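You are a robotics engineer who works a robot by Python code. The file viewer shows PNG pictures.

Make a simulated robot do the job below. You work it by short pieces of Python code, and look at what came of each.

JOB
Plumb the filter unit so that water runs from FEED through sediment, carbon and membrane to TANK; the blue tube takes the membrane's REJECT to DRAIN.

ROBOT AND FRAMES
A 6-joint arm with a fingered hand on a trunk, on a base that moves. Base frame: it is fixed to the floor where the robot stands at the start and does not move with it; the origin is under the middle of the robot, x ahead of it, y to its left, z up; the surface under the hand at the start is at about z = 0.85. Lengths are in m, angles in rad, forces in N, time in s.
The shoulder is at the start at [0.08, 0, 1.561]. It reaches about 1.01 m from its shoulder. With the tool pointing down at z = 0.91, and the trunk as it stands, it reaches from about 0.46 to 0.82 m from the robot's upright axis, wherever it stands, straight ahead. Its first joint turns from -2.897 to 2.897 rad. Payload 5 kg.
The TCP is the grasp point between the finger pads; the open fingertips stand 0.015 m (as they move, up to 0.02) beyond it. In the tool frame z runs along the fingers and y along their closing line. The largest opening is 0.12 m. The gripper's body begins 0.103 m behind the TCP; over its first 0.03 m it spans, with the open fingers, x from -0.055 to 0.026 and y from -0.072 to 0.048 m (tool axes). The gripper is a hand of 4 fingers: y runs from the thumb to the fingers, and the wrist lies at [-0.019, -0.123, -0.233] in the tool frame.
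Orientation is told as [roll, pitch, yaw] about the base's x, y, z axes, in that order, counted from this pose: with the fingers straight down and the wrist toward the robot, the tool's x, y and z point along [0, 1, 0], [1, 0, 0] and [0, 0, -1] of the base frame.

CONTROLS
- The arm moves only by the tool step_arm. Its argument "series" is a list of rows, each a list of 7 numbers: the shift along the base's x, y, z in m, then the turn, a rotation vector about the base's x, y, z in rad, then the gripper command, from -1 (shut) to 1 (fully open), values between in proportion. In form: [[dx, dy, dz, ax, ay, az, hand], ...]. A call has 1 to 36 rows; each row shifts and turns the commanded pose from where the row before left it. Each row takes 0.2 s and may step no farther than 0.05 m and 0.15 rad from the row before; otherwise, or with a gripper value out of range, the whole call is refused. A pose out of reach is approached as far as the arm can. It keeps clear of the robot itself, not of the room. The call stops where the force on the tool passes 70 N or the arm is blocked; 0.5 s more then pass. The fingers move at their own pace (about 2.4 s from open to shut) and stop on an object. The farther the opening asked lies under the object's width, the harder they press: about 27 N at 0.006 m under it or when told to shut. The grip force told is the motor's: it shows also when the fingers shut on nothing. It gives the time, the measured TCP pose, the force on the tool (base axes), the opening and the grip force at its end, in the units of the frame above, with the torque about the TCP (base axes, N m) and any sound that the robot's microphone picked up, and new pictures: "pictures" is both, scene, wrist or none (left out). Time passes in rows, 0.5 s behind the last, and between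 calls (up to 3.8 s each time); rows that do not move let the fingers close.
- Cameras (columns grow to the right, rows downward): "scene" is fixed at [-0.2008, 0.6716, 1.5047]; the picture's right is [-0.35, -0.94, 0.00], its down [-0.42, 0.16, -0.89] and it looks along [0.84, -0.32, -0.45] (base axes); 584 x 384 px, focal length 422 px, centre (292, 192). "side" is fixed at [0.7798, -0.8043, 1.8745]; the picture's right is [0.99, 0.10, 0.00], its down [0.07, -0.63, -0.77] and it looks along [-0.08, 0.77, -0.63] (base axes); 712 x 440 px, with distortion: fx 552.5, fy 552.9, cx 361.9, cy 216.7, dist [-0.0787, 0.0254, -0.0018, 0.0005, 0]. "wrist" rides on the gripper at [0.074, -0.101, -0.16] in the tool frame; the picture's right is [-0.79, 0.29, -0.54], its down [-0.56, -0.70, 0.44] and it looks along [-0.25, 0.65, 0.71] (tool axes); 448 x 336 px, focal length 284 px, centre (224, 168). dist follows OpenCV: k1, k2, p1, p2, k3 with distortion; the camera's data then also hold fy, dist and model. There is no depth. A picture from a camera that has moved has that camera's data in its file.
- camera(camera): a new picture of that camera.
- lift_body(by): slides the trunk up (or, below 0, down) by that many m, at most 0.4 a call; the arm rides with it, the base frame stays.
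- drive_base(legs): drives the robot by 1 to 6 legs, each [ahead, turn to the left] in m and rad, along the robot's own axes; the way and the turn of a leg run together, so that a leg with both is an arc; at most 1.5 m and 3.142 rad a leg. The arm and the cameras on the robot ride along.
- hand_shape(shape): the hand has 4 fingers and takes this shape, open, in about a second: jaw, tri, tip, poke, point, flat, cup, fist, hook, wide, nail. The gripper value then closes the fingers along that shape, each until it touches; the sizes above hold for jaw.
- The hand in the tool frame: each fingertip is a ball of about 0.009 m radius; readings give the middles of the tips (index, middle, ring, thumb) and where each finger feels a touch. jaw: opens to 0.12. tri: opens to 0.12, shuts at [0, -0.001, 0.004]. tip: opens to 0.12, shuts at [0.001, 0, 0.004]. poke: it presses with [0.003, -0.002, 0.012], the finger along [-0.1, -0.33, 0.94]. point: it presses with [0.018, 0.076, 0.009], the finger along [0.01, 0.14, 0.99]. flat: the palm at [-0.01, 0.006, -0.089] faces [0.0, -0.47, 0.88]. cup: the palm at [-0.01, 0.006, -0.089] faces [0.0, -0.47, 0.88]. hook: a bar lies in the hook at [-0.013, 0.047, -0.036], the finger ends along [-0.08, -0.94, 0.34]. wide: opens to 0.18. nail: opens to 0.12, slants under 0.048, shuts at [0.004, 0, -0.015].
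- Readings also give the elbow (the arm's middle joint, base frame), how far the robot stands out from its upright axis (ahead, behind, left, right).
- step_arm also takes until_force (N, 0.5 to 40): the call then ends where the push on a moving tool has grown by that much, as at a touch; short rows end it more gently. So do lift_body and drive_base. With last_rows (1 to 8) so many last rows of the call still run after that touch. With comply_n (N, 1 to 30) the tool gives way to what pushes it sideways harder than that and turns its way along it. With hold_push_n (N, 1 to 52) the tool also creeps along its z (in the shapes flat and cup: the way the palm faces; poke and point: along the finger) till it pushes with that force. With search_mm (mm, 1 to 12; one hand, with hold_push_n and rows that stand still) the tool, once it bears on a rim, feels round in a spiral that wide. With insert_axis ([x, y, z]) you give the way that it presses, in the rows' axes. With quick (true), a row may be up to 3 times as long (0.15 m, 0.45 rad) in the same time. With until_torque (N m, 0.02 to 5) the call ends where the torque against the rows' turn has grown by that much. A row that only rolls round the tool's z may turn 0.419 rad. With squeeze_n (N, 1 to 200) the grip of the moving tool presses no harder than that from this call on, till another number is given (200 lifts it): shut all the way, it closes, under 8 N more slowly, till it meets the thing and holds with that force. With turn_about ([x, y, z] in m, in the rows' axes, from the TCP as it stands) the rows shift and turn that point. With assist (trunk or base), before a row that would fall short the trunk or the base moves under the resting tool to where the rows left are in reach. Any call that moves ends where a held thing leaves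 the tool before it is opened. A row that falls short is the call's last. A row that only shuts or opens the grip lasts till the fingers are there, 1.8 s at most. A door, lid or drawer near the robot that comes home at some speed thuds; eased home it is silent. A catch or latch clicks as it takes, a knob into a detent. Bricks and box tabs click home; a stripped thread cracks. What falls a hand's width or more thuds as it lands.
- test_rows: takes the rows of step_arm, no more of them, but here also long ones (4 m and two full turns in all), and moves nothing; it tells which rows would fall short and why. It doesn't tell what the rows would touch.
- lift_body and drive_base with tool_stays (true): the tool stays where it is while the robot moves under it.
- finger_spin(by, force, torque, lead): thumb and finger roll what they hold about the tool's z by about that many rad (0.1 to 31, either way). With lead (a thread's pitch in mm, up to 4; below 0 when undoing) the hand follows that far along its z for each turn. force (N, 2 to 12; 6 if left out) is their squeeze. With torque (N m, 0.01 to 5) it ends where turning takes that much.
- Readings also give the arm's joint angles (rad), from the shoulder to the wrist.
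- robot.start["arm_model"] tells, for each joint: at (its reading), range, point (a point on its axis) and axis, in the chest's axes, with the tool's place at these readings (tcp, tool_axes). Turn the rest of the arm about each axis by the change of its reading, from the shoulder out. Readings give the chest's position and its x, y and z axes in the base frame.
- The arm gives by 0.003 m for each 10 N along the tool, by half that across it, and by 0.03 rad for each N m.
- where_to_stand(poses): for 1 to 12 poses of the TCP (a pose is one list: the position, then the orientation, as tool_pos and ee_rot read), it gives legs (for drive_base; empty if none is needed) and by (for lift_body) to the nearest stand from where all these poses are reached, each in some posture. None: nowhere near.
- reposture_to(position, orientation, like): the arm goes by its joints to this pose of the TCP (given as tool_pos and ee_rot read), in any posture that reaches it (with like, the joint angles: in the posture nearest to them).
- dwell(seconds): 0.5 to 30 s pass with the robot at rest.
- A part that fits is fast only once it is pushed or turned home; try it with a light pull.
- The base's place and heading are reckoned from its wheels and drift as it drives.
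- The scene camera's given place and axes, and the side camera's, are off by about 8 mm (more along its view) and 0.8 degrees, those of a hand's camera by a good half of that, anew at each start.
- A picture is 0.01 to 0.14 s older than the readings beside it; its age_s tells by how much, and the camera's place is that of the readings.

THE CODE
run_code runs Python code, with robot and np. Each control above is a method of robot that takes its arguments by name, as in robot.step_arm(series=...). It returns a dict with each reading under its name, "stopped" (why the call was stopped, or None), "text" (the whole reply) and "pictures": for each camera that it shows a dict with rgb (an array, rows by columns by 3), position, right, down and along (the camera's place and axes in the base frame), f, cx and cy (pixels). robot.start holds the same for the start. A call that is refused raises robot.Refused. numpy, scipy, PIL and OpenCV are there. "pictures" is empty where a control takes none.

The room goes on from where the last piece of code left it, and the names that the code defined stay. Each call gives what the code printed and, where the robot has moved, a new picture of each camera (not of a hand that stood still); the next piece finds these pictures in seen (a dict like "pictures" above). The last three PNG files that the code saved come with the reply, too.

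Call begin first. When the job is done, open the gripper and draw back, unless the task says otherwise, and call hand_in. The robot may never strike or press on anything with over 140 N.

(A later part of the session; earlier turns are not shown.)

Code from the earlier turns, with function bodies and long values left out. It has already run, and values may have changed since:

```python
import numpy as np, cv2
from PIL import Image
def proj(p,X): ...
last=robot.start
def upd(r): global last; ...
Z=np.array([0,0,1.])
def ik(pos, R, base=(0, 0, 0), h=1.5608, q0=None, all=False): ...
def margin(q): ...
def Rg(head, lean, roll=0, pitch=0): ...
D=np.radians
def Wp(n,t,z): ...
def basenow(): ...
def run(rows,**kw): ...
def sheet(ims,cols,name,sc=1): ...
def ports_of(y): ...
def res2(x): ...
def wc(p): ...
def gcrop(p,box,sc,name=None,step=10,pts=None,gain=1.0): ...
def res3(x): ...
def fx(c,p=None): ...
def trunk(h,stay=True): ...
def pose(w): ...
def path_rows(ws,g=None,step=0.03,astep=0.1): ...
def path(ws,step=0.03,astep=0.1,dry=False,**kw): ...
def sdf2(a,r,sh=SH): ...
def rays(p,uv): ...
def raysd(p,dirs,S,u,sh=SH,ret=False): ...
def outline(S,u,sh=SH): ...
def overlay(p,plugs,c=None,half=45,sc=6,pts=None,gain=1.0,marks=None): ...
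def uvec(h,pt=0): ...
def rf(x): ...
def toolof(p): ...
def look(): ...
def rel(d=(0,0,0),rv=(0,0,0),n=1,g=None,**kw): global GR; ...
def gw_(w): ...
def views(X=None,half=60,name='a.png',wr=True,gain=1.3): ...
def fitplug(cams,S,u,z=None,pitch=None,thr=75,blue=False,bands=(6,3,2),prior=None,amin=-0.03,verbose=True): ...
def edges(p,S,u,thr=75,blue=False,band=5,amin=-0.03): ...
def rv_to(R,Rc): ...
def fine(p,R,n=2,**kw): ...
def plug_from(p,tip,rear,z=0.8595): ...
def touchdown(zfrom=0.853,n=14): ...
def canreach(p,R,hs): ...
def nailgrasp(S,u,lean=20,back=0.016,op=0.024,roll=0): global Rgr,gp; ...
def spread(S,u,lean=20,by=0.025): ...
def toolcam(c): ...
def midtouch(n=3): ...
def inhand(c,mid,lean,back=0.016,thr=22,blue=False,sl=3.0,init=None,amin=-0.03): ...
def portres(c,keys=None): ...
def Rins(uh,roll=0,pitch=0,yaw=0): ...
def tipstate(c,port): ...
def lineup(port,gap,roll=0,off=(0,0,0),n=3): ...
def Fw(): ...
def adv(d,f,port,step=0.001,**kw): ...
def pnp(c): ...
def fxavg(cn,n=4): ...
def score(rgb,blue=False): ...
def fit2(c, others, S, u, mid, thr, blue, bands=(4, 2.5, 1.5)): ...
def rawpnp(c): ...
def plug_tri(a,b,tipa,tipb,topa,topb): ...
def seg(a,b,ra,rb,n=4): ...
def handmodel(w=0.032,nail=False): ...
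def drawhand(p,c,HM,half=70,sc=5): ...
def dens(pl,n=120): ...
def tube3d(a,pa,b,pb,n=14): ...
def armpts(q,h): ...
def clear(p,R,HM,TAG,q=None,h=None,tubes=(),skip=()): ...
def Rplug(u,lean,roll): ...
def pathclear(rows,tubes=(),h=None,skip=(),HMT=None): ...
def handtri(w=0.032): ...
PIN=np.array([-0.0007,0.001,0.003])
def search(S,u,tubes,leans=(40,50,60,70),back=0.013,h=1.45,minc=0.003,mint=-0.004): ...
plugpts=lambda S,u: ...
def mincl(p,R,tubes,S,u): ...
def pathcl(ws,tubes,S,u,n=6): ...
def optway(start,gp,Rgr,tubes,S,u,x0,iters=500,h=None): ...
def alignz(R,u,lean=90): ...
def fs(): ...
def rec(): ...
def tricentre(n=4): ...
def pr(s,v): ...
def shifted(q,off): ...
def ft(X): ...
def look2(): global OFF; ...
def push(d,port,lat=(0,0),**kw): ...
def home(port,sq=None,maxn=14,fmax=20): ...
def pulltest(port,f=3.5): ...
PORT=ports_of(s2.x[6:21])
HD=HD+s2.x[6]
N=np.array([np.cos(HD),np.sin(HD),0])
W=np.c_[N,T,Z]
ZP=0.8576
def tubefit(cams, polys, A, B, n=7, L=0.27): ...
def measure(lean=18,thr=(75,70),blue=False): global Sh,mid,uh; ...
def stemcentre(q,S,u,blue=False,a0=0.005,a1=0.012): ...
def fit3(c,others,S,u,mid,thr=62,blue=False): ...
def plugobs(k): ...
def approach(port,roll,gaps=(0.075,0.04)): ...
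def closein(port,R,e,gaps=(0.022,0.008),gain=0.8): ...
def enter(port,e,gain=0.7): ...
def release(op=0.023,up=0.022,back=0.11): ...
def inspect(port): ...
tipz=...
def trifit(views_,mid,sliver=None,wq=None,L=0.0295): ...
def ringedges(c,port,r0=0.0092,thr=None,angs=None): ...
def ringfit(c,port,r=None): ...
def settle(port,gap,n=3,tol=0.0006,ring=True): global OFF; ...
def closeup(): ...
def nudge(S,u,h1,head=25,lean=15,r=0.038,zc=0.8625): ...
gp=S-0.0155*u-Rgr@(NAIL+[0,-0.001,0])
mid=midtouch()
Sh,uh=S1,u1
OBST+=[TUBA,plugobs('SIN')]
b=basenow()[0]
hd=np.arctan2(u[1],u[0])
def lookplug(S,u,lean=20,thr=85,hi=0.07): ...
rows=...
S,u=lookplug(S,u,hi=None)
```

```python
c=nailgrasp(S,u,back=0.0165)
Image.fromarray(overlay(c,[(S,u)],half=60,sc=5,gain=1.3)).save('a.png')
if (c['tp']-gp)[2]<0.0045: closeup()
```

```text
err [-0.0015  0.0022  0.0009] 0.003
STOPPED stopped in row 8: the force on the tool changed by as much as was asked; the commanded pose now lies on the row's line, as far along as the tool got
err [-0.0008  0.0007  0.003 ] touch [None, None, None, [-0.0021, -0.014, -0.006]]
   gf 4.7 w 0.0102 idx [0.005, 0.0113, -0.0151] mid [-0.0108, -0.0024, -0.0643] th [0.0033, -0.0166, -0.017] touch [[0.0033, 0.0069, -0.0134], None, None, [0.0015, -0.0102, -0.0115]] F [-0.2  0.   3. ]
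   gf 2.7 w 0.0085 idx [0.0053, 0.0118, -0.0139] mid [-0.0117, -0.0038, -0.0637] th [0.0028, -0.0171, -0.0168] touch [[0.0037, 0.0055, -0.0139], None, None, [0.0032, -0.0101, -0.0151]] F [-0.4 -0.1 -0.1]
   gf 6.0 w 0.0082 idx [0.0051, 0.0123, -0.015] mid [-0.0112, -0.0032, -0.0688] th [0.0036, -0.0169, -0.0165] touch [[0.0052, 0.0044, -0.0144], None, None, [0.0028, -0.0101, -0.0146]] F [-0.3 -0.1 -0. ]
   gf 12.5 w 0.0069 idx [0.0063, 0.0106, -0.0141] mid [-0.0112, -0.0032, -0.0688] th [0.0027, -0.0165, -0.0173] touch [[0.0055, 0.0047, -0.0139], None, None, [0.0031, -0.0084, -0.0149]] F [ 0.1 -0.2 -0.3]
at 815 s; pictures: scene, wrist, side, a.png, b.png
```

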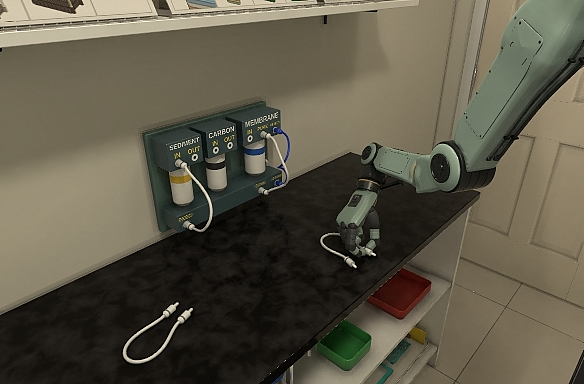

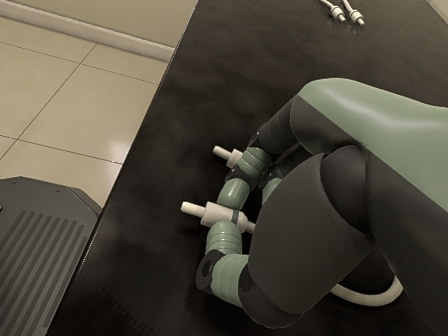

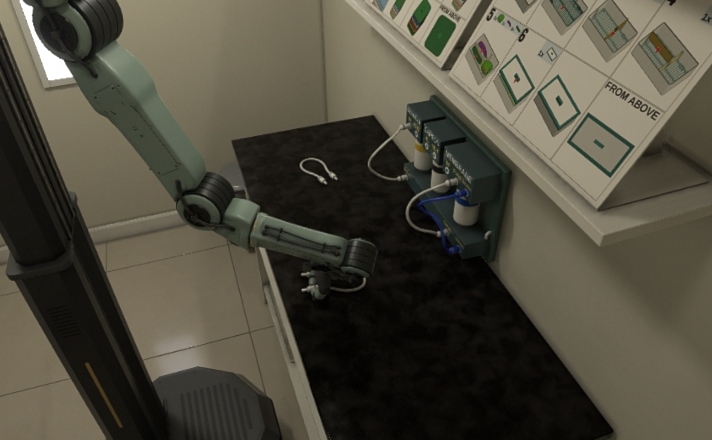

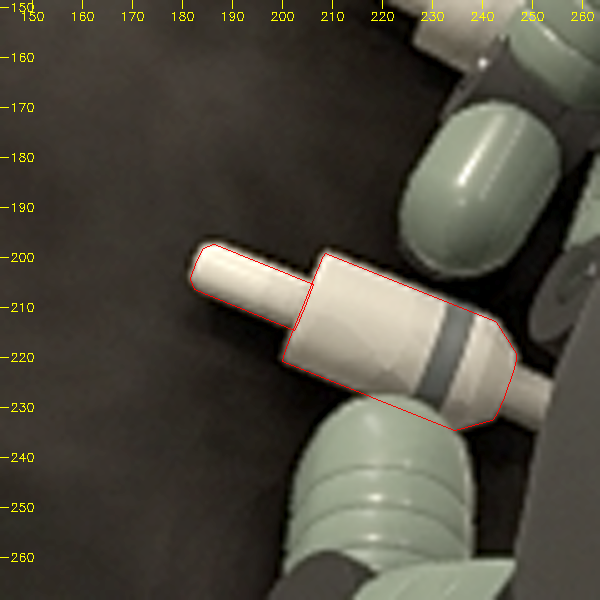

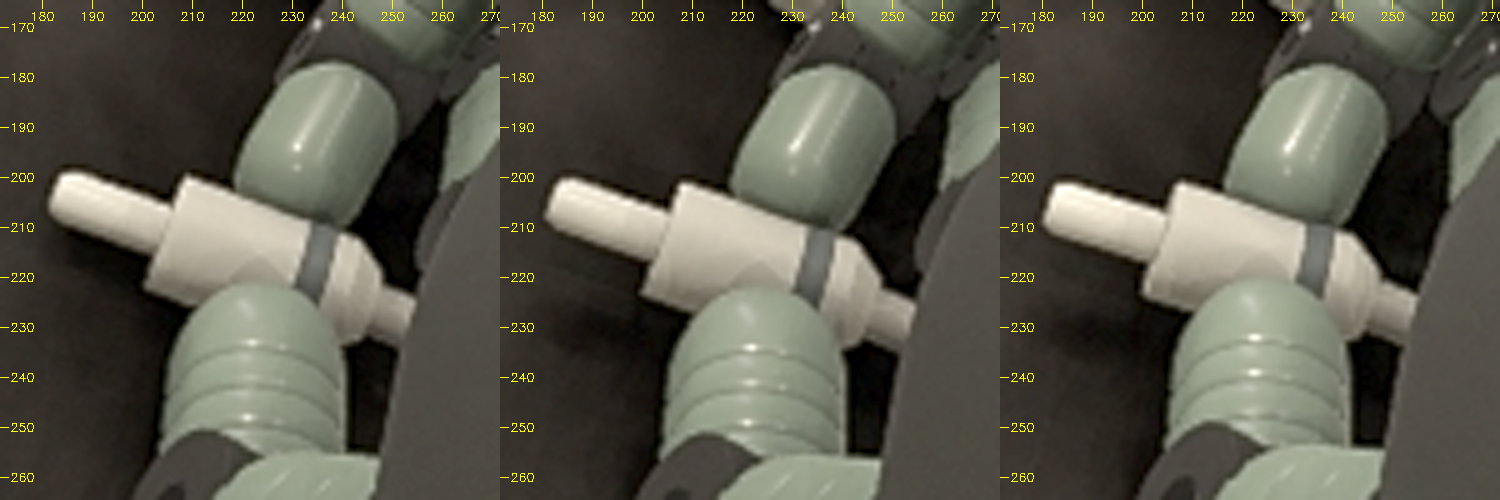

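```python
HM,TAG=handmodel(0.012,nail=True)
rows=path_rows([(0.585,-0.10,0.89,162,20),(0.61,-0.085,0.95,130,20),(0.65,-0.05,1.02,90,20)],step=0.008,astep=0.05)
if pathclear(rows,OBST):
    run(rows);fs();c1=look()
    rows=path_rows([(0.71,0.0,1.07,45,20),(0.79,0.05,1.085,5,20)],step=0.008,astep=0.05)
    if pathclear(rows,OBST) and last['width']>0.005:
        run(rows);fs()
    sheet([overlay(x,[],c=(222,215),half=50,sc=5,gain=1.4) for x in (c1,look())],2,'b.png')
```

```text
rows 31 env 0.014 table:th@0 tube 0.130 mid@30 margin 0.10 [ 0.45 -0.07  2.02  0.54 -1.45 -0.26]
   gf 12.1 w 0.0069 idx [0.0063, 0.0106, -0.0141] mid [-0.0109, -0.0031, -0.0701] th [0.0036, -0.0157, -0.0168] touch [[0.0056, 0.0044, -0.0138], None, None, [0.0044, -0.0093, -0.0148]] F [0.  0.3 0.1]
  rows 30 env 0.103 shelf:wrist@29 tube 0.104 idx@24 margin 0.20 [-0.34  0.33  1.71 -0.73 -1.81  1.68]
   gf 12.1 w 0.0063 idx [0.0041, 0.0107, -0.0139] mid [-0.0109, -0.0031, -0.0701] th [0.0038, -0.0163, -0.0159] touch [[0.005, 0.0053, -0.0132], None, None, [0.0041, -0.0088, -0.0136]] F [ 0.3  0.5 -0.8]
at 829 s; pictures: scene, wrist, side, b.png
```

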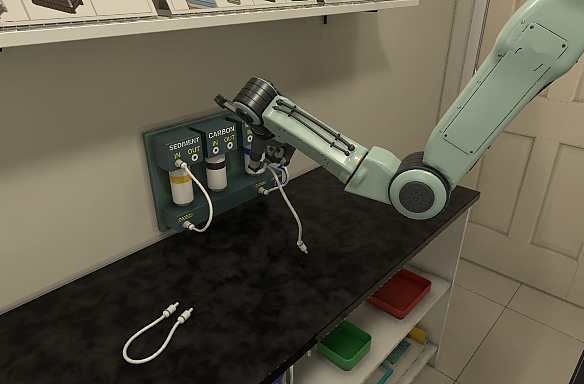

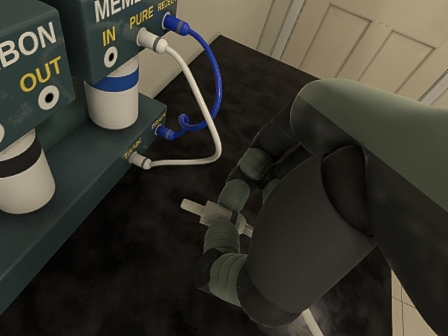

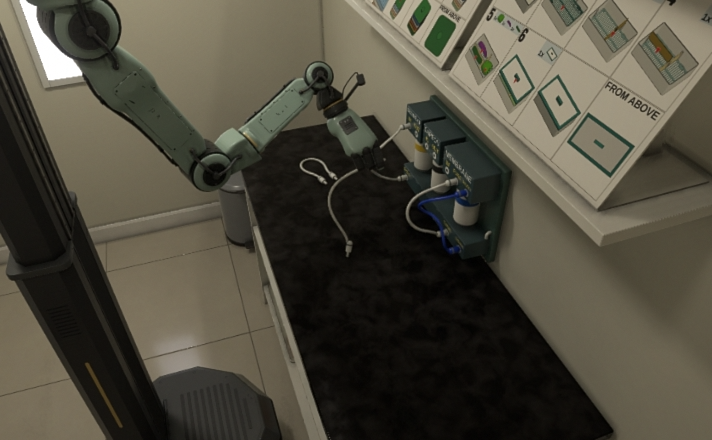

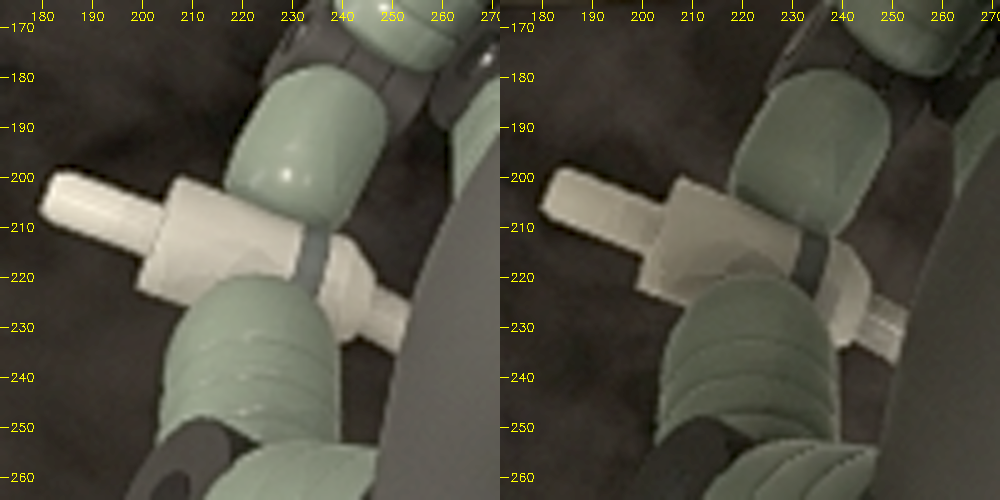

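```python
rows=path_rows([(0.825,0.07,1.092,-15,20)],step=0.008,astep=0.05)
if pathclear(rows,OBST):
    run(rows);fs();c,sd_=measure();Sh,uh=fit3(c,[sd_],Sh,uh,mid)
```

```text
rows 7 env 0.069 shelf:wrist@6 tube 0.080 th@6 margin 0.05 [-0.37  0.56  1.35 -0.77 -1.96  2.04]
   gf 12.6 w 0.0063 idx [0.0041, 0.0107, -0.0139] mid [-0.0109, -0.0031, -0.0701] th [0.0038, -0.0163, -0.0159] touch [[0.0049, 0.0052, -0.013], None, None, [0.0037, -0.0094, -0.0136]] F [-0.2  0.6 -0.3]
  pnp ['MIN', 'COUT', 'CIN'] ports off mm [ 0.7 -0.3  0.7] sd [0.1 0.1 0.2] res [-0.08 -0.06 -0.03  0.    0.08  0.04]
in hand S [ 0.0175 -0.0043 -0.0086] lean 18.2 yaw -5.3 back 0.0144 n 224
in hand S [ 0.0174 -0.0038 -0.0077] lean 21.1 yaw -3.1 back 0.0145 n [227, 22] off mid [ 0.0004  0.001  -0.0008]
   stem offset px -0.80 width 2.8 peak 86 bg 21 23
   stem offset px 0.00 width 2.8 peak 86 bg 20 22
in hand S [ 0.0177 -0.0045 -0.0089] lean 17.2 yaw -5.8 back 0.0145 off mid [ 0.0003  0.001  -0.0006]
at 834 s; pictures: scene, wrist, side, a.png
```

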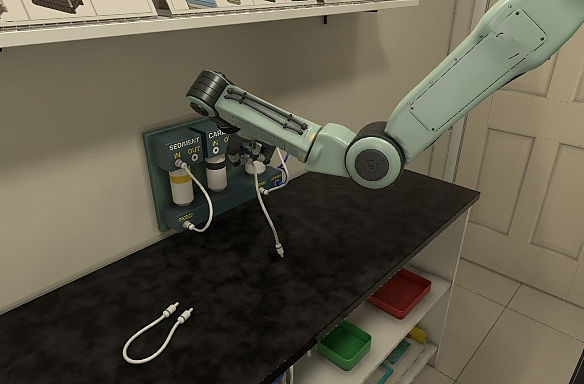

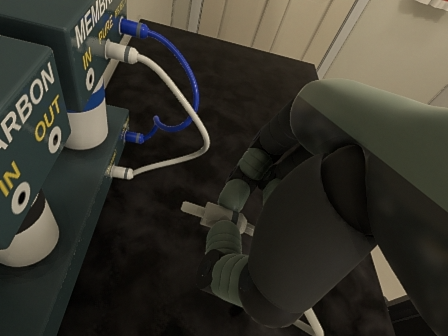

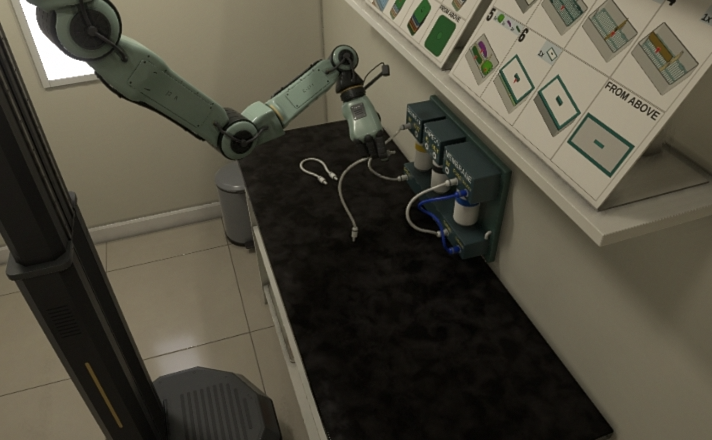

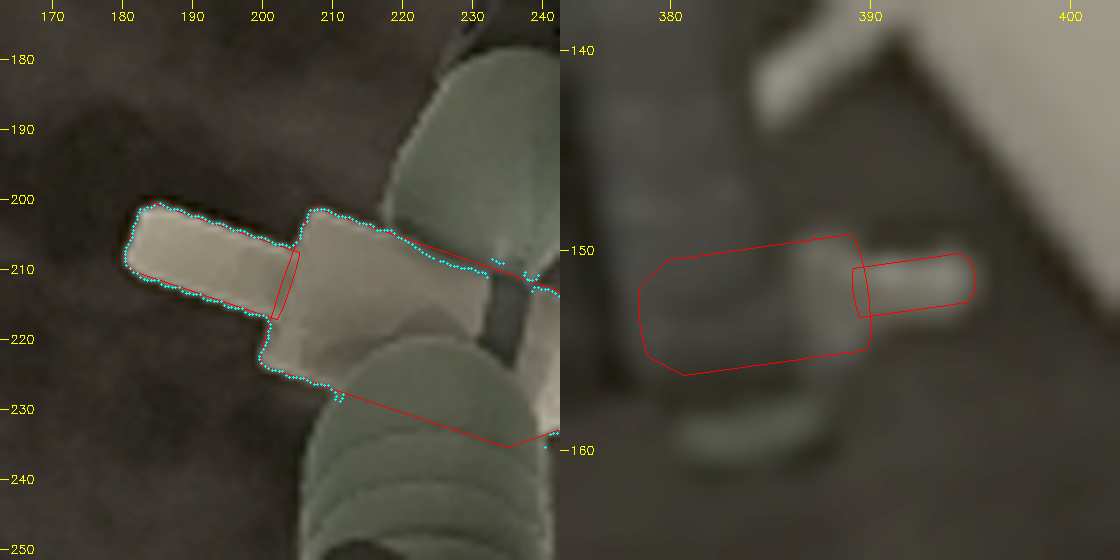

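```python
def near(port,e,gap=0.006):
    global Sh,uh,mid
    rel(Wp(-gap-0.002-e[0],-e[1]*0.8,-e[2]*0.8),n=4,until_force=3)
    upd(robot.dwell(seconds=0.5));c=look2();e=tipstate(c,port)
    if np.hypot(e[1],e[2])>0.0006:
        rel(Wp(0.002,-e[1]*0.7,-e[2]*0.7),n=2);upd(robot.dwell(seconds=0.5));c=look2();e=tipstate(c,port)
    chk(port,c);return c,e
def chk(port,c):
    sd=fxavg('side',4);c0=look();Sw,uw=c0['tp']+c0['tR']@Sh,c0['tR']@uh
    sheet([overlay(c,[(c['tp']+c['tR']@Sh,c['tR']@uh)],c=proj(c,c['tp']+c['tR']@(Sh+0.008*uh)),half=30,sc=11,gain=1.3,marks=proj(c,PORT[port])),
           overlay(sd,[(Sw,uw)],c=proj(sd,PORT[port]),half=15,sc=22,gain=1.6,marks=proj(sd,PORT[port]))],2,'a.png')
c,e,R=approach('CIN',0,gaps=(0.06,0.03))
c,e=near('CIN',e)
```

```text
rows 3 env 0.068 shelf:wrist@0 tube 0.069 th@2 margin 0.08 [-0.34  0.6   1.28 -0.74 -1.85  1.9 ]
final clearance ((np.float64(-1.7206813125435552e-05), 'heads:th'), (np.float64(0.053450443461783376), np.str_('th')))
  pnp ['MIN', 'COUT', 'CIN', 'SOUT'] ports off mm [ 0.2 -0.2  0.1] sd [0.  0.  0.1] res [-0.25 -0.18 -0.18 -0.23 -0.06  0.1   0.29  0.17]
  tip rel port (n,t,z) mm [-60.8   0.4  -0.9] head 0.1 pitch -0.1
  no ports
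  tip rel port (n,t,z) mm [-29.5   2.8   0.5] head 0.2 pitch 0.2
  no ports
  tip rel port (n,t,z) mm [-8.3 -2.5  1.6] head 0.2 pitch 0.1
  no ports
  tip rel port (n,t,z) mm [-6.7 -1.5  0.4] head 0.3 pitch 0.1
at 842 s; pictures: scene, wrist, side, a.png
```

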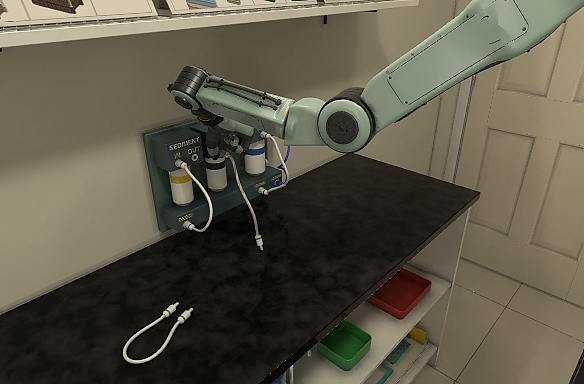

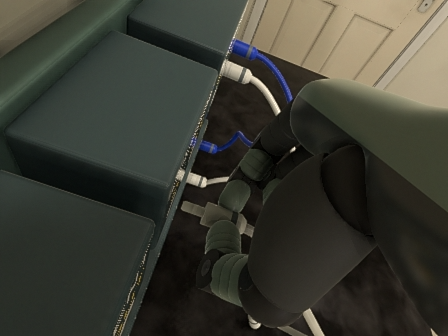

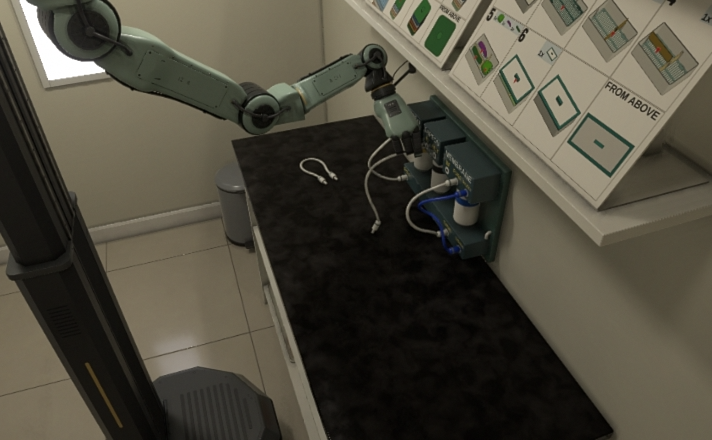

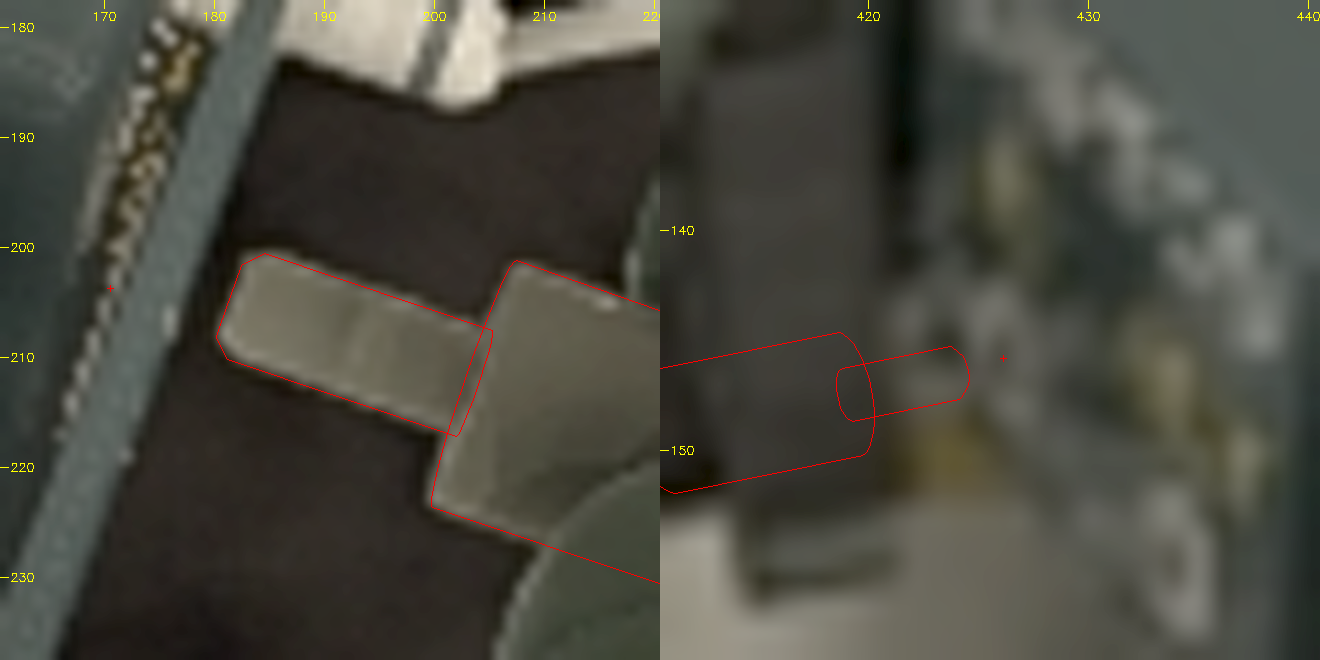

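```python
tipv=c['tR']@(Sh+0.015*uh)
rel(Wp(0.001,0.0013,-0.0003),rv=[0,0,D(3)],n=3,turn_about=[float(v) for v in tipv]);upd(robot.dwell(seconds=0.5));c=look2();e=tipstate(c,'CIN')
if np.hypot(e[1],e[2])>0.0008:
    rel(Wp(0.001,-e[1]*0.7,-e[2]*0.7),n=2);upd(robot.dwell(seconds=0.5));c=look2();e=tipstate(c,'CIN')
print(clear(c['tp']+(0.015-e[0])*N,c['tR'],HM,TAG,None,None,OBST))
chk('CIN',c)
```

```text
no ports
  tip rel port (n,t,z) mm [-5.   1.8 -0.1] head 2.7 pitch 0.2
  no ports
  tip rel port (n,t,z) mm [-4.7 -0.7  0.6] head 2.7 pitch 0.1
((np.float64(0.0017536735896209864), 'heads:th'), (np.float64(0.055854756307749984), np.str_('th')))
at 844 s; pictures: scene, wrist, side, a.png
```

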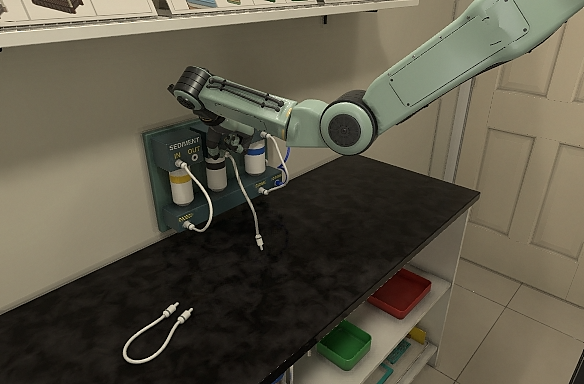

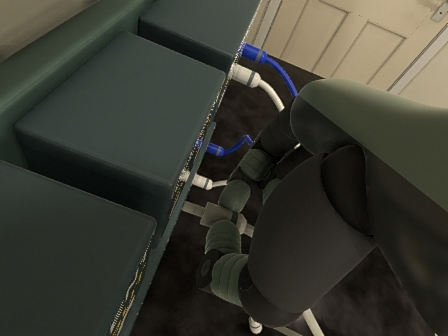

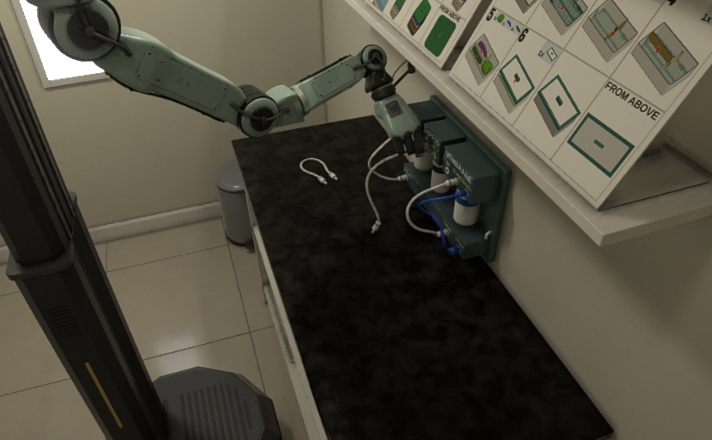

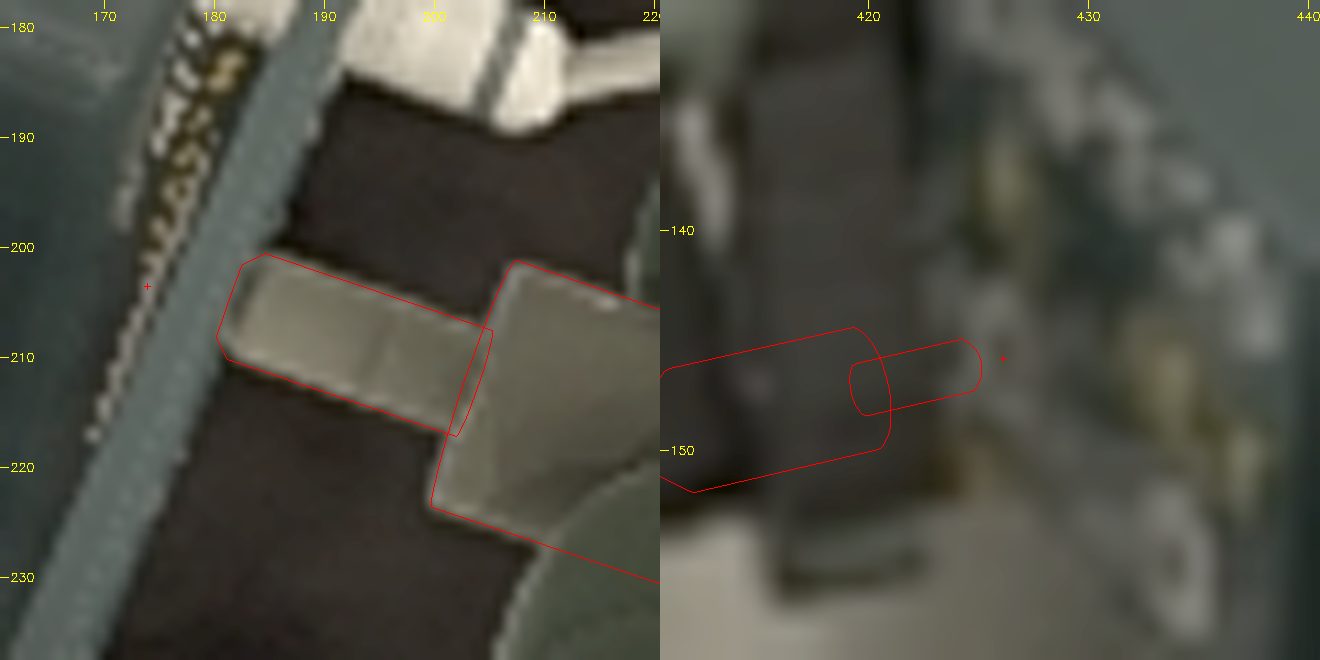

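```python
def seat(port,sq=19,lat=(0,0)):
    rel(N*0.014+Wp(0,*lat),n=14,until_force=2);c=look2();e=tipstate(c,port);fs()
    Image.fromarray(overlay(c,[(c['tp']+c['tR']@Sh,c['tR']@uh)],c=(200,212),half=35,sc=9,gain=1.3,marks=proj(c,PORT[port]))).save('a.png')
    if e[0]>0.003:
        ok=home(port,sq);print(ok)
        if ok: ok=pulltest(port)
        c=look2();Image.fromarray(overlay(c,[(PORT[port],N)],c=(205,212),half=45,sc=7,gain=1.3)).save('b.png');return ok
seat('CIN',19,(0.0005,-0.0003))
```

```text
STOPPED stopped in row 11: the force on the tool changed by as much as was asked; the commanded pose now lies on the row's line, as far along as the tool got
  no ports
  tip rel port (n,t,z) mm [ 4.1  1.8 -0.1] head 2.8 pitch 0.2
   gf 16.0 w 0.0059 idx [0.0041, 0.0107, -0.0139] mid [-0.0109, -0.0031, -0.0701] th [0.0036, -0.0156, -0.0173] touch [[0.0048, 0.005, -0.0128], None, None, [0.0035, -0.0088, -0.0151]] F [-0.9  0.7  0.7]
  e [ 3.8 -0.7 -0.6] F [-4.1  0.4 -0.1] gf 19.5 touch [0.008, 0.0053, -0.0125] None [0.0063, -0.0085, -0.0119] []
  e [ 4.9 -0.2  0.2] F [-8.  -1.2 -1.3] gf 18.5 touch [0.0082, 0.0061, -0.0117] None [0.0053, -0.0085, -0.0107] []
  e [ 8.3  1.4 -0.7] F [-8.8  0.1  0. ] gf 18.9 touch [0.0044, 0.0048, -0.0122] None [0.0056, -0.0089, -0.0127] []
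  e [9.3 2.1 0. ] F [-7.   3.3  0.4] gf 19.0 touch [0.0041, 0.0052, -0.0122] None [0.0045, -0.0103, -0.0127] []
  e [10.7  2.1  1. ] F [-9.2  2.8  0.8] gf 19.0 touch [0.0042, 0.005, -0.0124] None [0.0052, -0.0093, -0.0138] []
  e [10.7  2.2 -0.1] F [-11.1   3.5   1.8] gf 18.7 touch [0.004, 0.0049, -0.0128] None [0.0052, -0.0095, -0.013] []
  e [12.4  1.8  0.8] F [-14.4   2.2   2. ] gf 18.9 touch [0.0037, 0.0049, -0.0126] None [0.0046, -0.0093, -0.013] []
  e [12.9  1.8  0.8] F [-15.2   2.4   2.2] gf 18.9 touch [0.0037, 0.0059, -0.0125] None [0.0048, -0.0088, -0.0127] []
  e [16.5  2.8  0.7] F [-13.3   2.    2.2] gf 19.4 touch [0.0039, 0.0052, -0.0134] None [0.005, -0.009, -0.013] ['heard: snap']
  e [16.6  2.8  0.7] F [-14.4   3.    3. ] gf 18.9 touch [0.0038, 0.0043, -0.013] None [0.0047, -0.0097, -0.0129] []
True
  e [15.8  2.5  1.2] F [-9.8  3.5  3.3] gf 19.1 touch [0.0041, 0.0052, -0.0124] None [0.0055, -0.0086, -0.0127] []
  e [15.9  2.1  0.6] F [-5.2  2.3  2.7] gf 18.9 touch [0.0036, 0.0045, -0.0123] None [0.0055, -0.0092, -0.013] []
  e [14.5  3.2  0.8] F [1.  2.4 3.1] gf 19.3 touch [0.0037, 0.0038, -0.012] None [0.0066, -0.0098, -0.0135] []
  e [14.2  3.1  0.9] F [3.4 2.6 1.7] gf 18.7 touch [0.0034, 0.0047, -0.0115] None [0.0061, -0.0106, -0.0129] []
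  e [14.1  2.1  0.7] F [6.  3.2 2.5] gf 19.3 touch [0.0039, 0.0045, -0.0108] None [0.0069, -0.0097, -0.0135] []
HOLDS
  e [14.5  2.1  0.7] F [1.8 3.2 3.2] gf 19.0 touch [0.0034, 0.004, -0.0121] None [0.006, -0.0102, -0.0129] []
  no ports
at 861 s; pictures: scene, wrist, side, a.png, b.png
```

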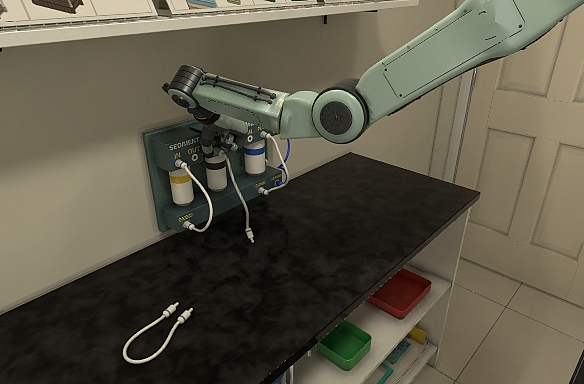

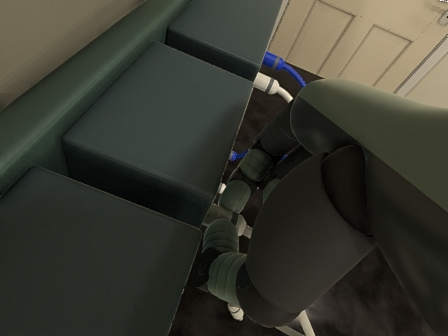

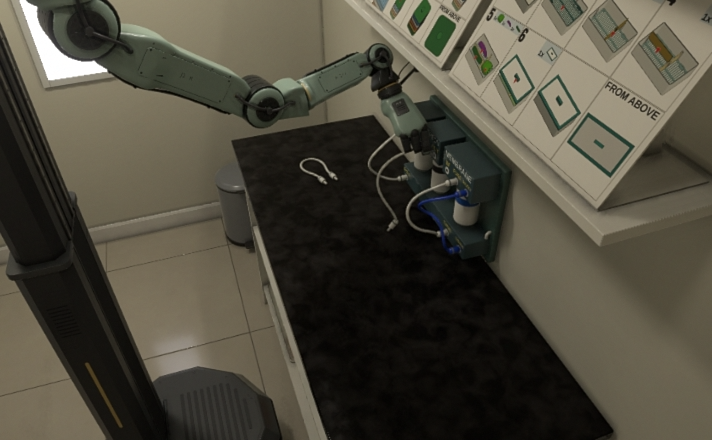

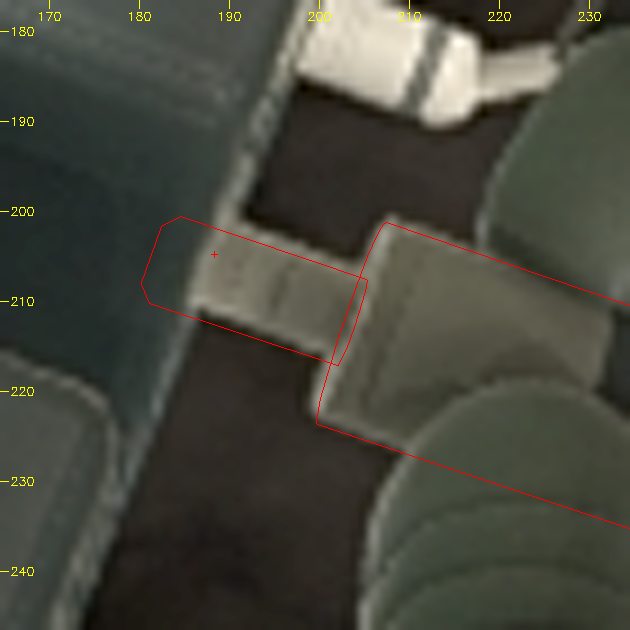

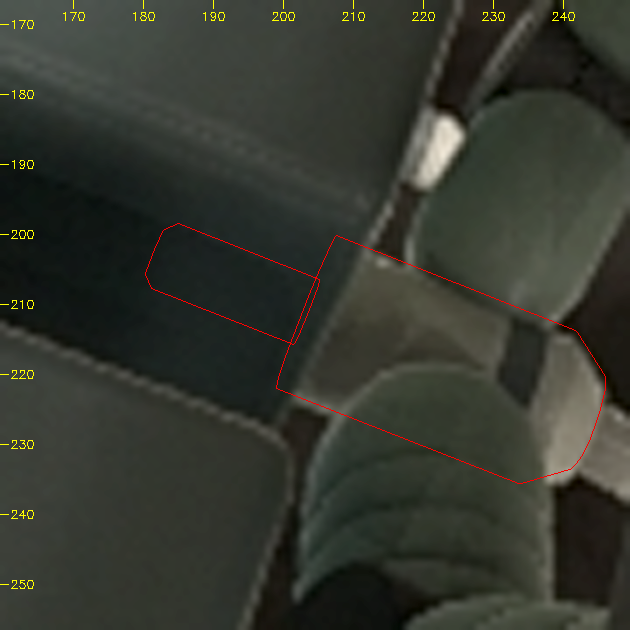

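```python
release(back=0.07)
rows=path_rows([(0.78,0.03,1.12,20,28)],step=0.02)
if pathclear(rows,OBST): run(rows)
inspect('CIN');sc_=fxavg('scene',4);sd_=fxavg('side',4)
sheet([gcrop(sc_,(195,135,285,255),7,gain=1.3),gcrop(sd_,(355,130,445,250),7,gain=1.3)],2,'a.png')
```

```text
gf 0.1 w 0.0258 idx [0.0047, 0.0208, -0.0156] mid [-0.0106, -0.0038, -0.0559] th [0.003, -0.0215, -0.0161] touch [None, None, None, None] F [0.5 0.2 0.7]
  rows 5 env 0.055 shelf:wrist@0 tube 0.096 th@0 margin 0.17 [-0.24  0.18  1.99 -0.6  -1.61  1.44]
  pnp ['MIN', 'COUT'] ports off mm [-0.1 -0.1  0.3] sd [0.4 0.2 0.4] res [ 0.    0.01 -0.   -0.01]
at 869 s; pictures: scene, wrist, side, b.png, a.png
```

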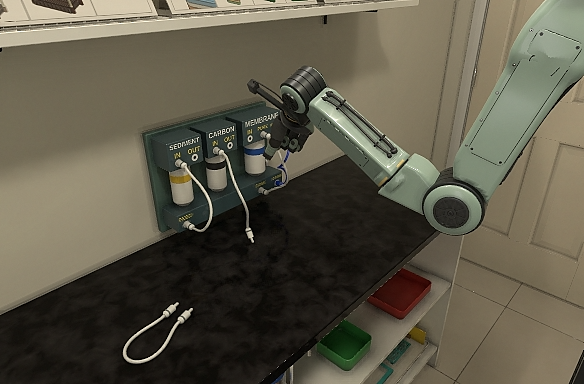

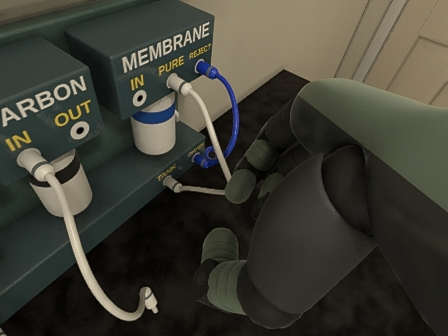

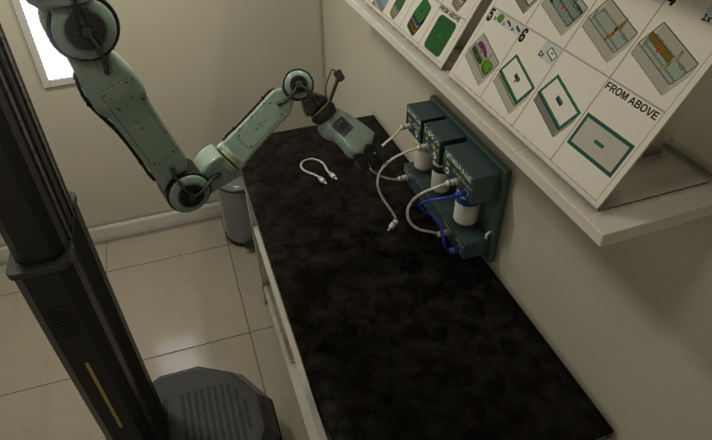

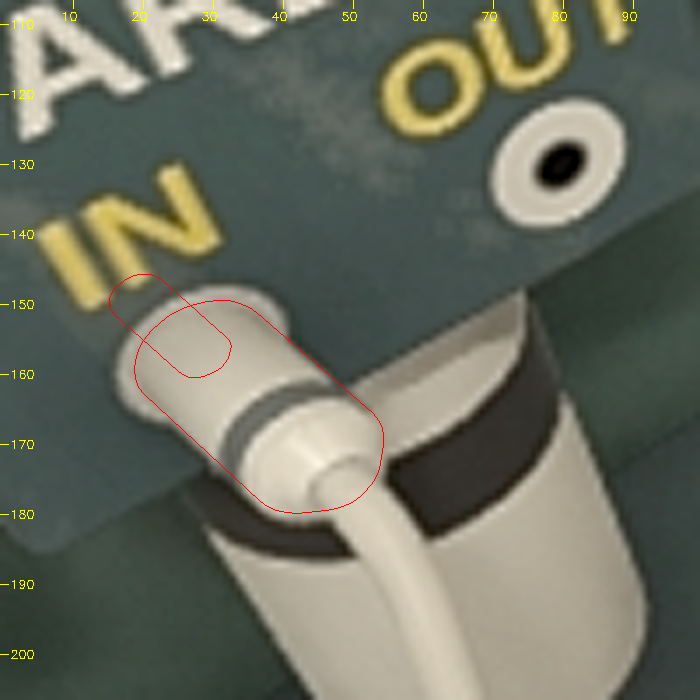

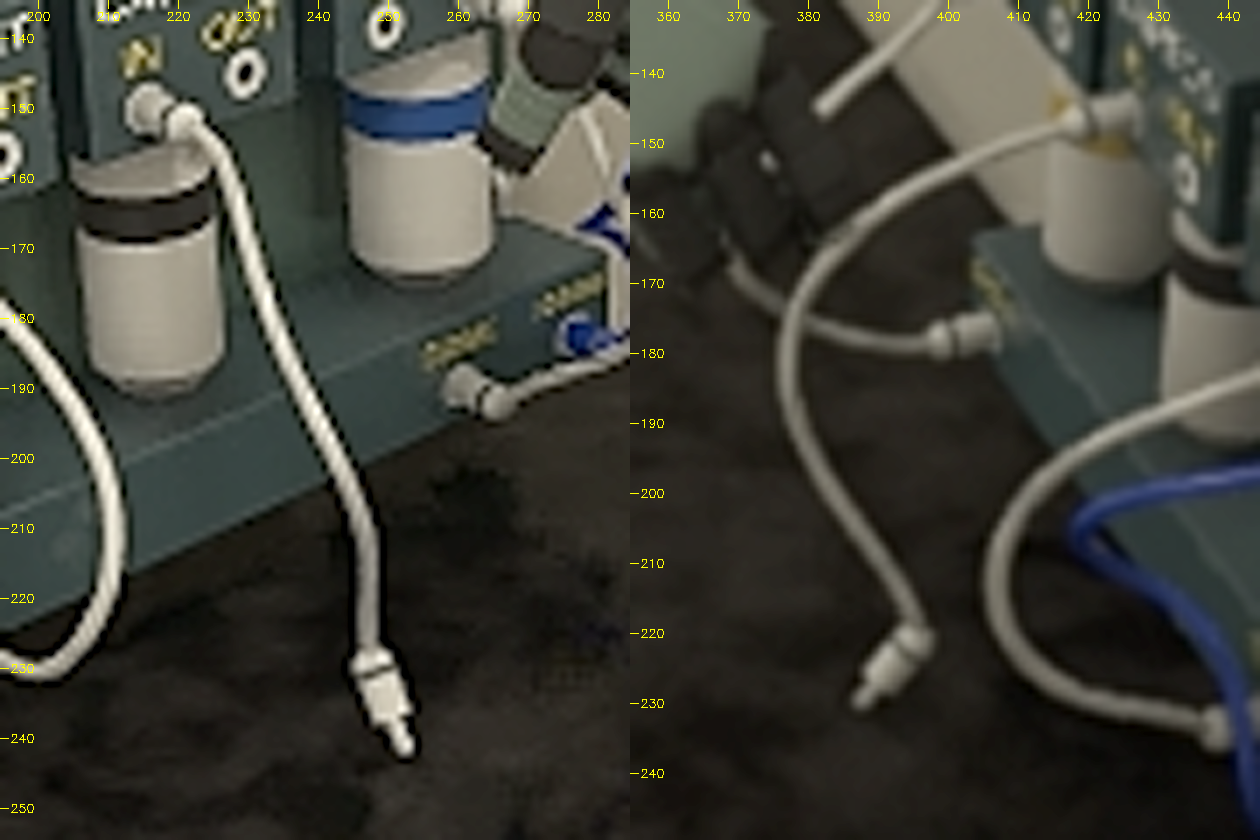

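```python
OBST.append(plugobs('CIN'))
S,u=plug_tri(sc_,sd_,(252.5,242),(387,230.5),(247.3,228),(396.5,219.7))
c=look()
S,u,E=fitplug([sc_,sd_,c],S,u,thr=[70,50,70],bands=(3,2,1.5))
print('tip',(S+0.015*u)@W,'u',u@W)
sheet([overlay(p_,[(S,u)],pts=e_,half=20,sc=14,gain=1.4) for p_,e_ in zip((sc_,sd_,c),E)],3,'a.png')
polys=[[(222,152),(226,156.5),(229,166),(232,177),(237,189),(243,200),(246.5,209),(247.3,218),(247.3,227.5)],[(416,147),(405,151),(394,157),(385,164),(379,173),(377.3,182),(379,193),(385,203),(392,213),(396,219.5)]]
TUBB=tubefit([sc_,sd_],polys,PORT['CIN']-0.028*N,S-0.026*u)
print(np.round(TUBB[::8]@W,3))
HM,TAG=handtri(0.034);TUB=[TUBB[:-6]]+OBST
search(S,u,TUB,leans=(90,75),back=0.015,h=1.42,minc=0.0,mint=-0.002)
```

```text
tip [0.8353 0.0578 0.8512] top [0.8605 0.0537 0.8855] len 0.0428079254610535 [[0.1, 0.1], [0.1, -0.2]] [[-0.3, -0.3], [-0.2, 0.3]]
fit n [74, 55, 108] rms 0.22 S [0.8435 0.0564 0.8643] head 170.5 pitch -54.3
tip [0.8348 0.0579 0.8522] u [-0.576   0.0965 -0.8117]
len 0.285 rms 0.15
[[0.918 0.074 1.1  ]
 [0.892 0.081 1.092]
 [0.869 0.091 1.077]
 [0.85  0.1   1.057]
 [0.832 0.102 1.034]
 [0.819 0.098 1.01 ]
 [0.818 0.09  0.982]
 [0.824 0.08  0.956]
 [0.837 0.07  0.932]
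 [0.85  0.061 0.908]]
at 869 s; pictures: a.png
```

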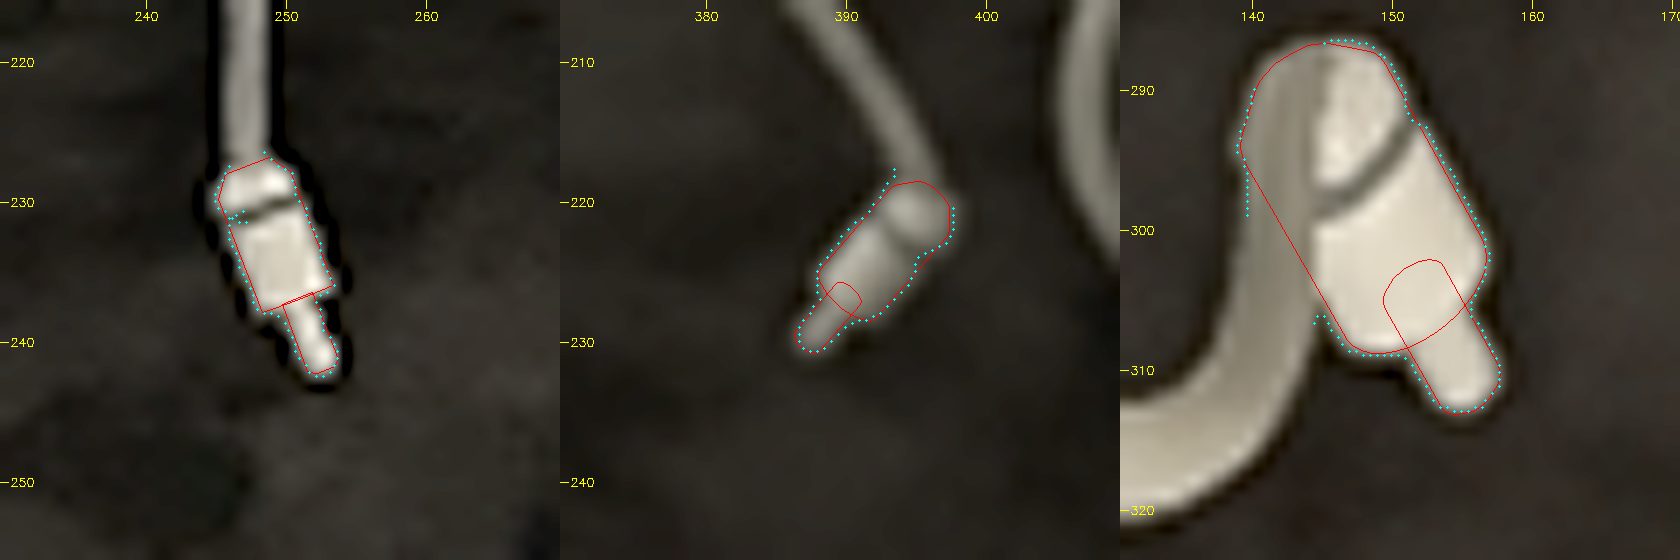

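```python
tip0=S+0.015*u;Sv=tip0+[0,0,0.014];uv_=-Z
J0=S-0.024*u;sh=(Sv+0.024*Z-J0)
wgt=np.linspace(0,1,len(TUBB))[:,None]**2
TUBB2=TUBB+wgt*sh
for xh in (80,90,100,110,120):
    for ln in (0,-6,-12):
        R=Rg(HD+D(xh),D(ln));p=Sv+0.018*Z-R@PIN
        a=clear(p,R,*handtri(0.06),None,None,[TUBB[:-4]]+OBST);b_=clear(p,R,*handtri(0.012),None,None,[TUBB2[:-8]]+OBST)
        pc=clear(p,R,*handtri(0.06),None,None,[plugpts(S,u)])[1][0]-0.0042
        print(xh,ln,'open: env %.3f %s'%a[0],'tube %.3f %s'%a[1],'plug %.3f'%pc,'| shut tube %.3f %s'%b_[1],canreach(p,R,[1.42]),np.round(R[:,2]@W,2))
```

```text
80 0 open: env 0.023 table:idx tube 0.008 palm plug 0.002 | shut tube 0.008 th [(1.42, np.float64(0.72))] [ 0.  0. -1.]
80 -6 open: env 0.021 table:idx tube -0.003 palm plug 0.002 | shut tube -0.004 palm [(1.42, np.float64(0.69))] [-0.02 -0.1  -0.99]
80 -12 open: env 0.020 table:idx tube -0.012 palm plug 0.002 | shut tube -0.017 palm [(1.42, np.float64(0.67))] [-0.04 -0.2  -0.98]
90 0 open: env 0.023 table:idx tube 0.009 palm plug 0.001 | shut tube 0.012 palm [(1.42, np.float64(0.74))] [ 0.  0. -1.]
90 -6 open: env 0.021 table:idx tube -0.003 palm plug 0.001 | shut tube -0.000 palm [(1.42, np.float64(0.73))] [ 0.   -0.1  -0.99]
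90 -12 open: env 0.020 table:idx tube -0.015 palm plug 0.001 | shut tube -0.009 palm [(1.42, np.float64(0.72))] [ 0.   -0.21 -0.98]
100 0 open: env 0.023 table:idx tube 0.011 palm plug 0.001 | shut tube 0.013 palm [(1.42, np.float64(0.74))] [ 0.  0. -1.]
100 -6 open: env 0.021 table:idx tube -0.002 palm plug 0.001 | shut tube 0.001 palm [(1.42, np.float64(0.75))] [ 0.02 -0.1  -0.99]
100 -12 open: env 0.020 table:idx tube -0.014 palm plug 0.001 | shut tube -0.012 palm [(1.42, np.float64(0.76))] [ 0.04 -0.2  -0.98]
110 0 open: env 0.023 table:idx tube 0.011 palm plug 0.002 | shut tube 0.015 palm [(1.42, np.float64(0.72))] [ 0.  0. -1.]
110 -6 open: env 0.021 table:idx tube 0.000 palm plug 0.002 | shut tube 0.002 palm [(1.42, np.float64(0.75))] [ 0.04 -0.1  -0.99]
110 -12 open: env 0.020 table:idx tube -0.010 palm plug 0.002 | shut tube -0.010 palm [(1.42, np.float64(0.77))] [ 0.07 -0.2  -0.98]
120 0 open: env 0.023 table:idx tube 0.009 palm plug 0.005 | shut tube 0.015 palm [(1.42, np.float64(0.68))] [ 0.  0. -1.]
120 -6 open: env 0.021 table:idx tube -0.003 palm plug 0.005 | shut tube 0.004 palm [(1.42, np.float64(0.72))] [ 0.05 -0.09 -0.99]
120 -12 open: env 0.020 table:idx tube -0.013 palm plug 0.005 | shut tube -0.006 palm [(1.42, np.float64(0.76))] [ 0.1  -0.18 -0.98]
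at 869 s; pictures: none, as the robot has not moved
```

```python
HM,TAG=handmodel(0.024,nail=True);TUB=[TUBB[:-4],plugpts(S,u)]+OBST
rows=path_rows([(0.72,0.01,1.08,45,15),(0.70,0.0,0.97,82,0)],step=0.025)
if pathclear(rows,TUB):
    run(rows);upd(robot.hand_shape(shape='tri'));GR=1;rel(n=2,g=gw_(0.068));trunk(1.44);fs()
    HM,TAG=handtri(0.068)
    Rgr=Rg(HD+D(82),0);gp=Sv+0.018*Z-Rgr@PIN
    rows=path_rows([(gp+Wp(-0.06,-0.05,0.02),Rgr),(gp+Wp(0,-0.045,0.004),Rgr)],step=0.015)
    if pathclear(rows,TUB):
        run(rows,until_force=3);upd(robot.dwell(seconds=0.5));c=look();sc_=fxavg('scene',3)
        S,u,E=fitplug([c,sc_],S,u,thr=[70,70],bands=(6,3,2),prior=tipz)
        print('tip',(S+0.015*u)@W,u@W)
        sheet([overlay(c,[(S,u)],pts=E[0],half=56,sc=5,gain=1.3),overlay(sc_,[(S,u)],pts=E[1],half=20,sc=14,gain=1.4)],2,'a.png')
```

```text
rows 12 env 0.112 shelf:cam@0 tube 0.091 ring@11 margin 0.42 [ 0.01 -0.04  1.9  -0.08 -1.22  0.13]
   gf 0.2 w 0.0678 idx [0.011, 0.0436, 0.0045] mid [-0.011, 0.0429, 0.005] th [-0.0003, -0.0432, 0.0043] touch [None, None, None, None] F [ 0.   0.  -0.4]
  rows 12 env 0.027 table:idx@11 tube 0.025 palm@8 margin 0.46 [-0.02  0.29  1.58 -0.1  -1.23  0.16]
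fit n [245, 82] rms 0.28 S [0.8433 0.0571 0.8654] head 170.9 pitch -54.9
tip [0.8348 0.0585 0.8532] [-0.5675  0.0909 -0.8184]
at 885 s; pictures: scene, wrist, side, a.png
```

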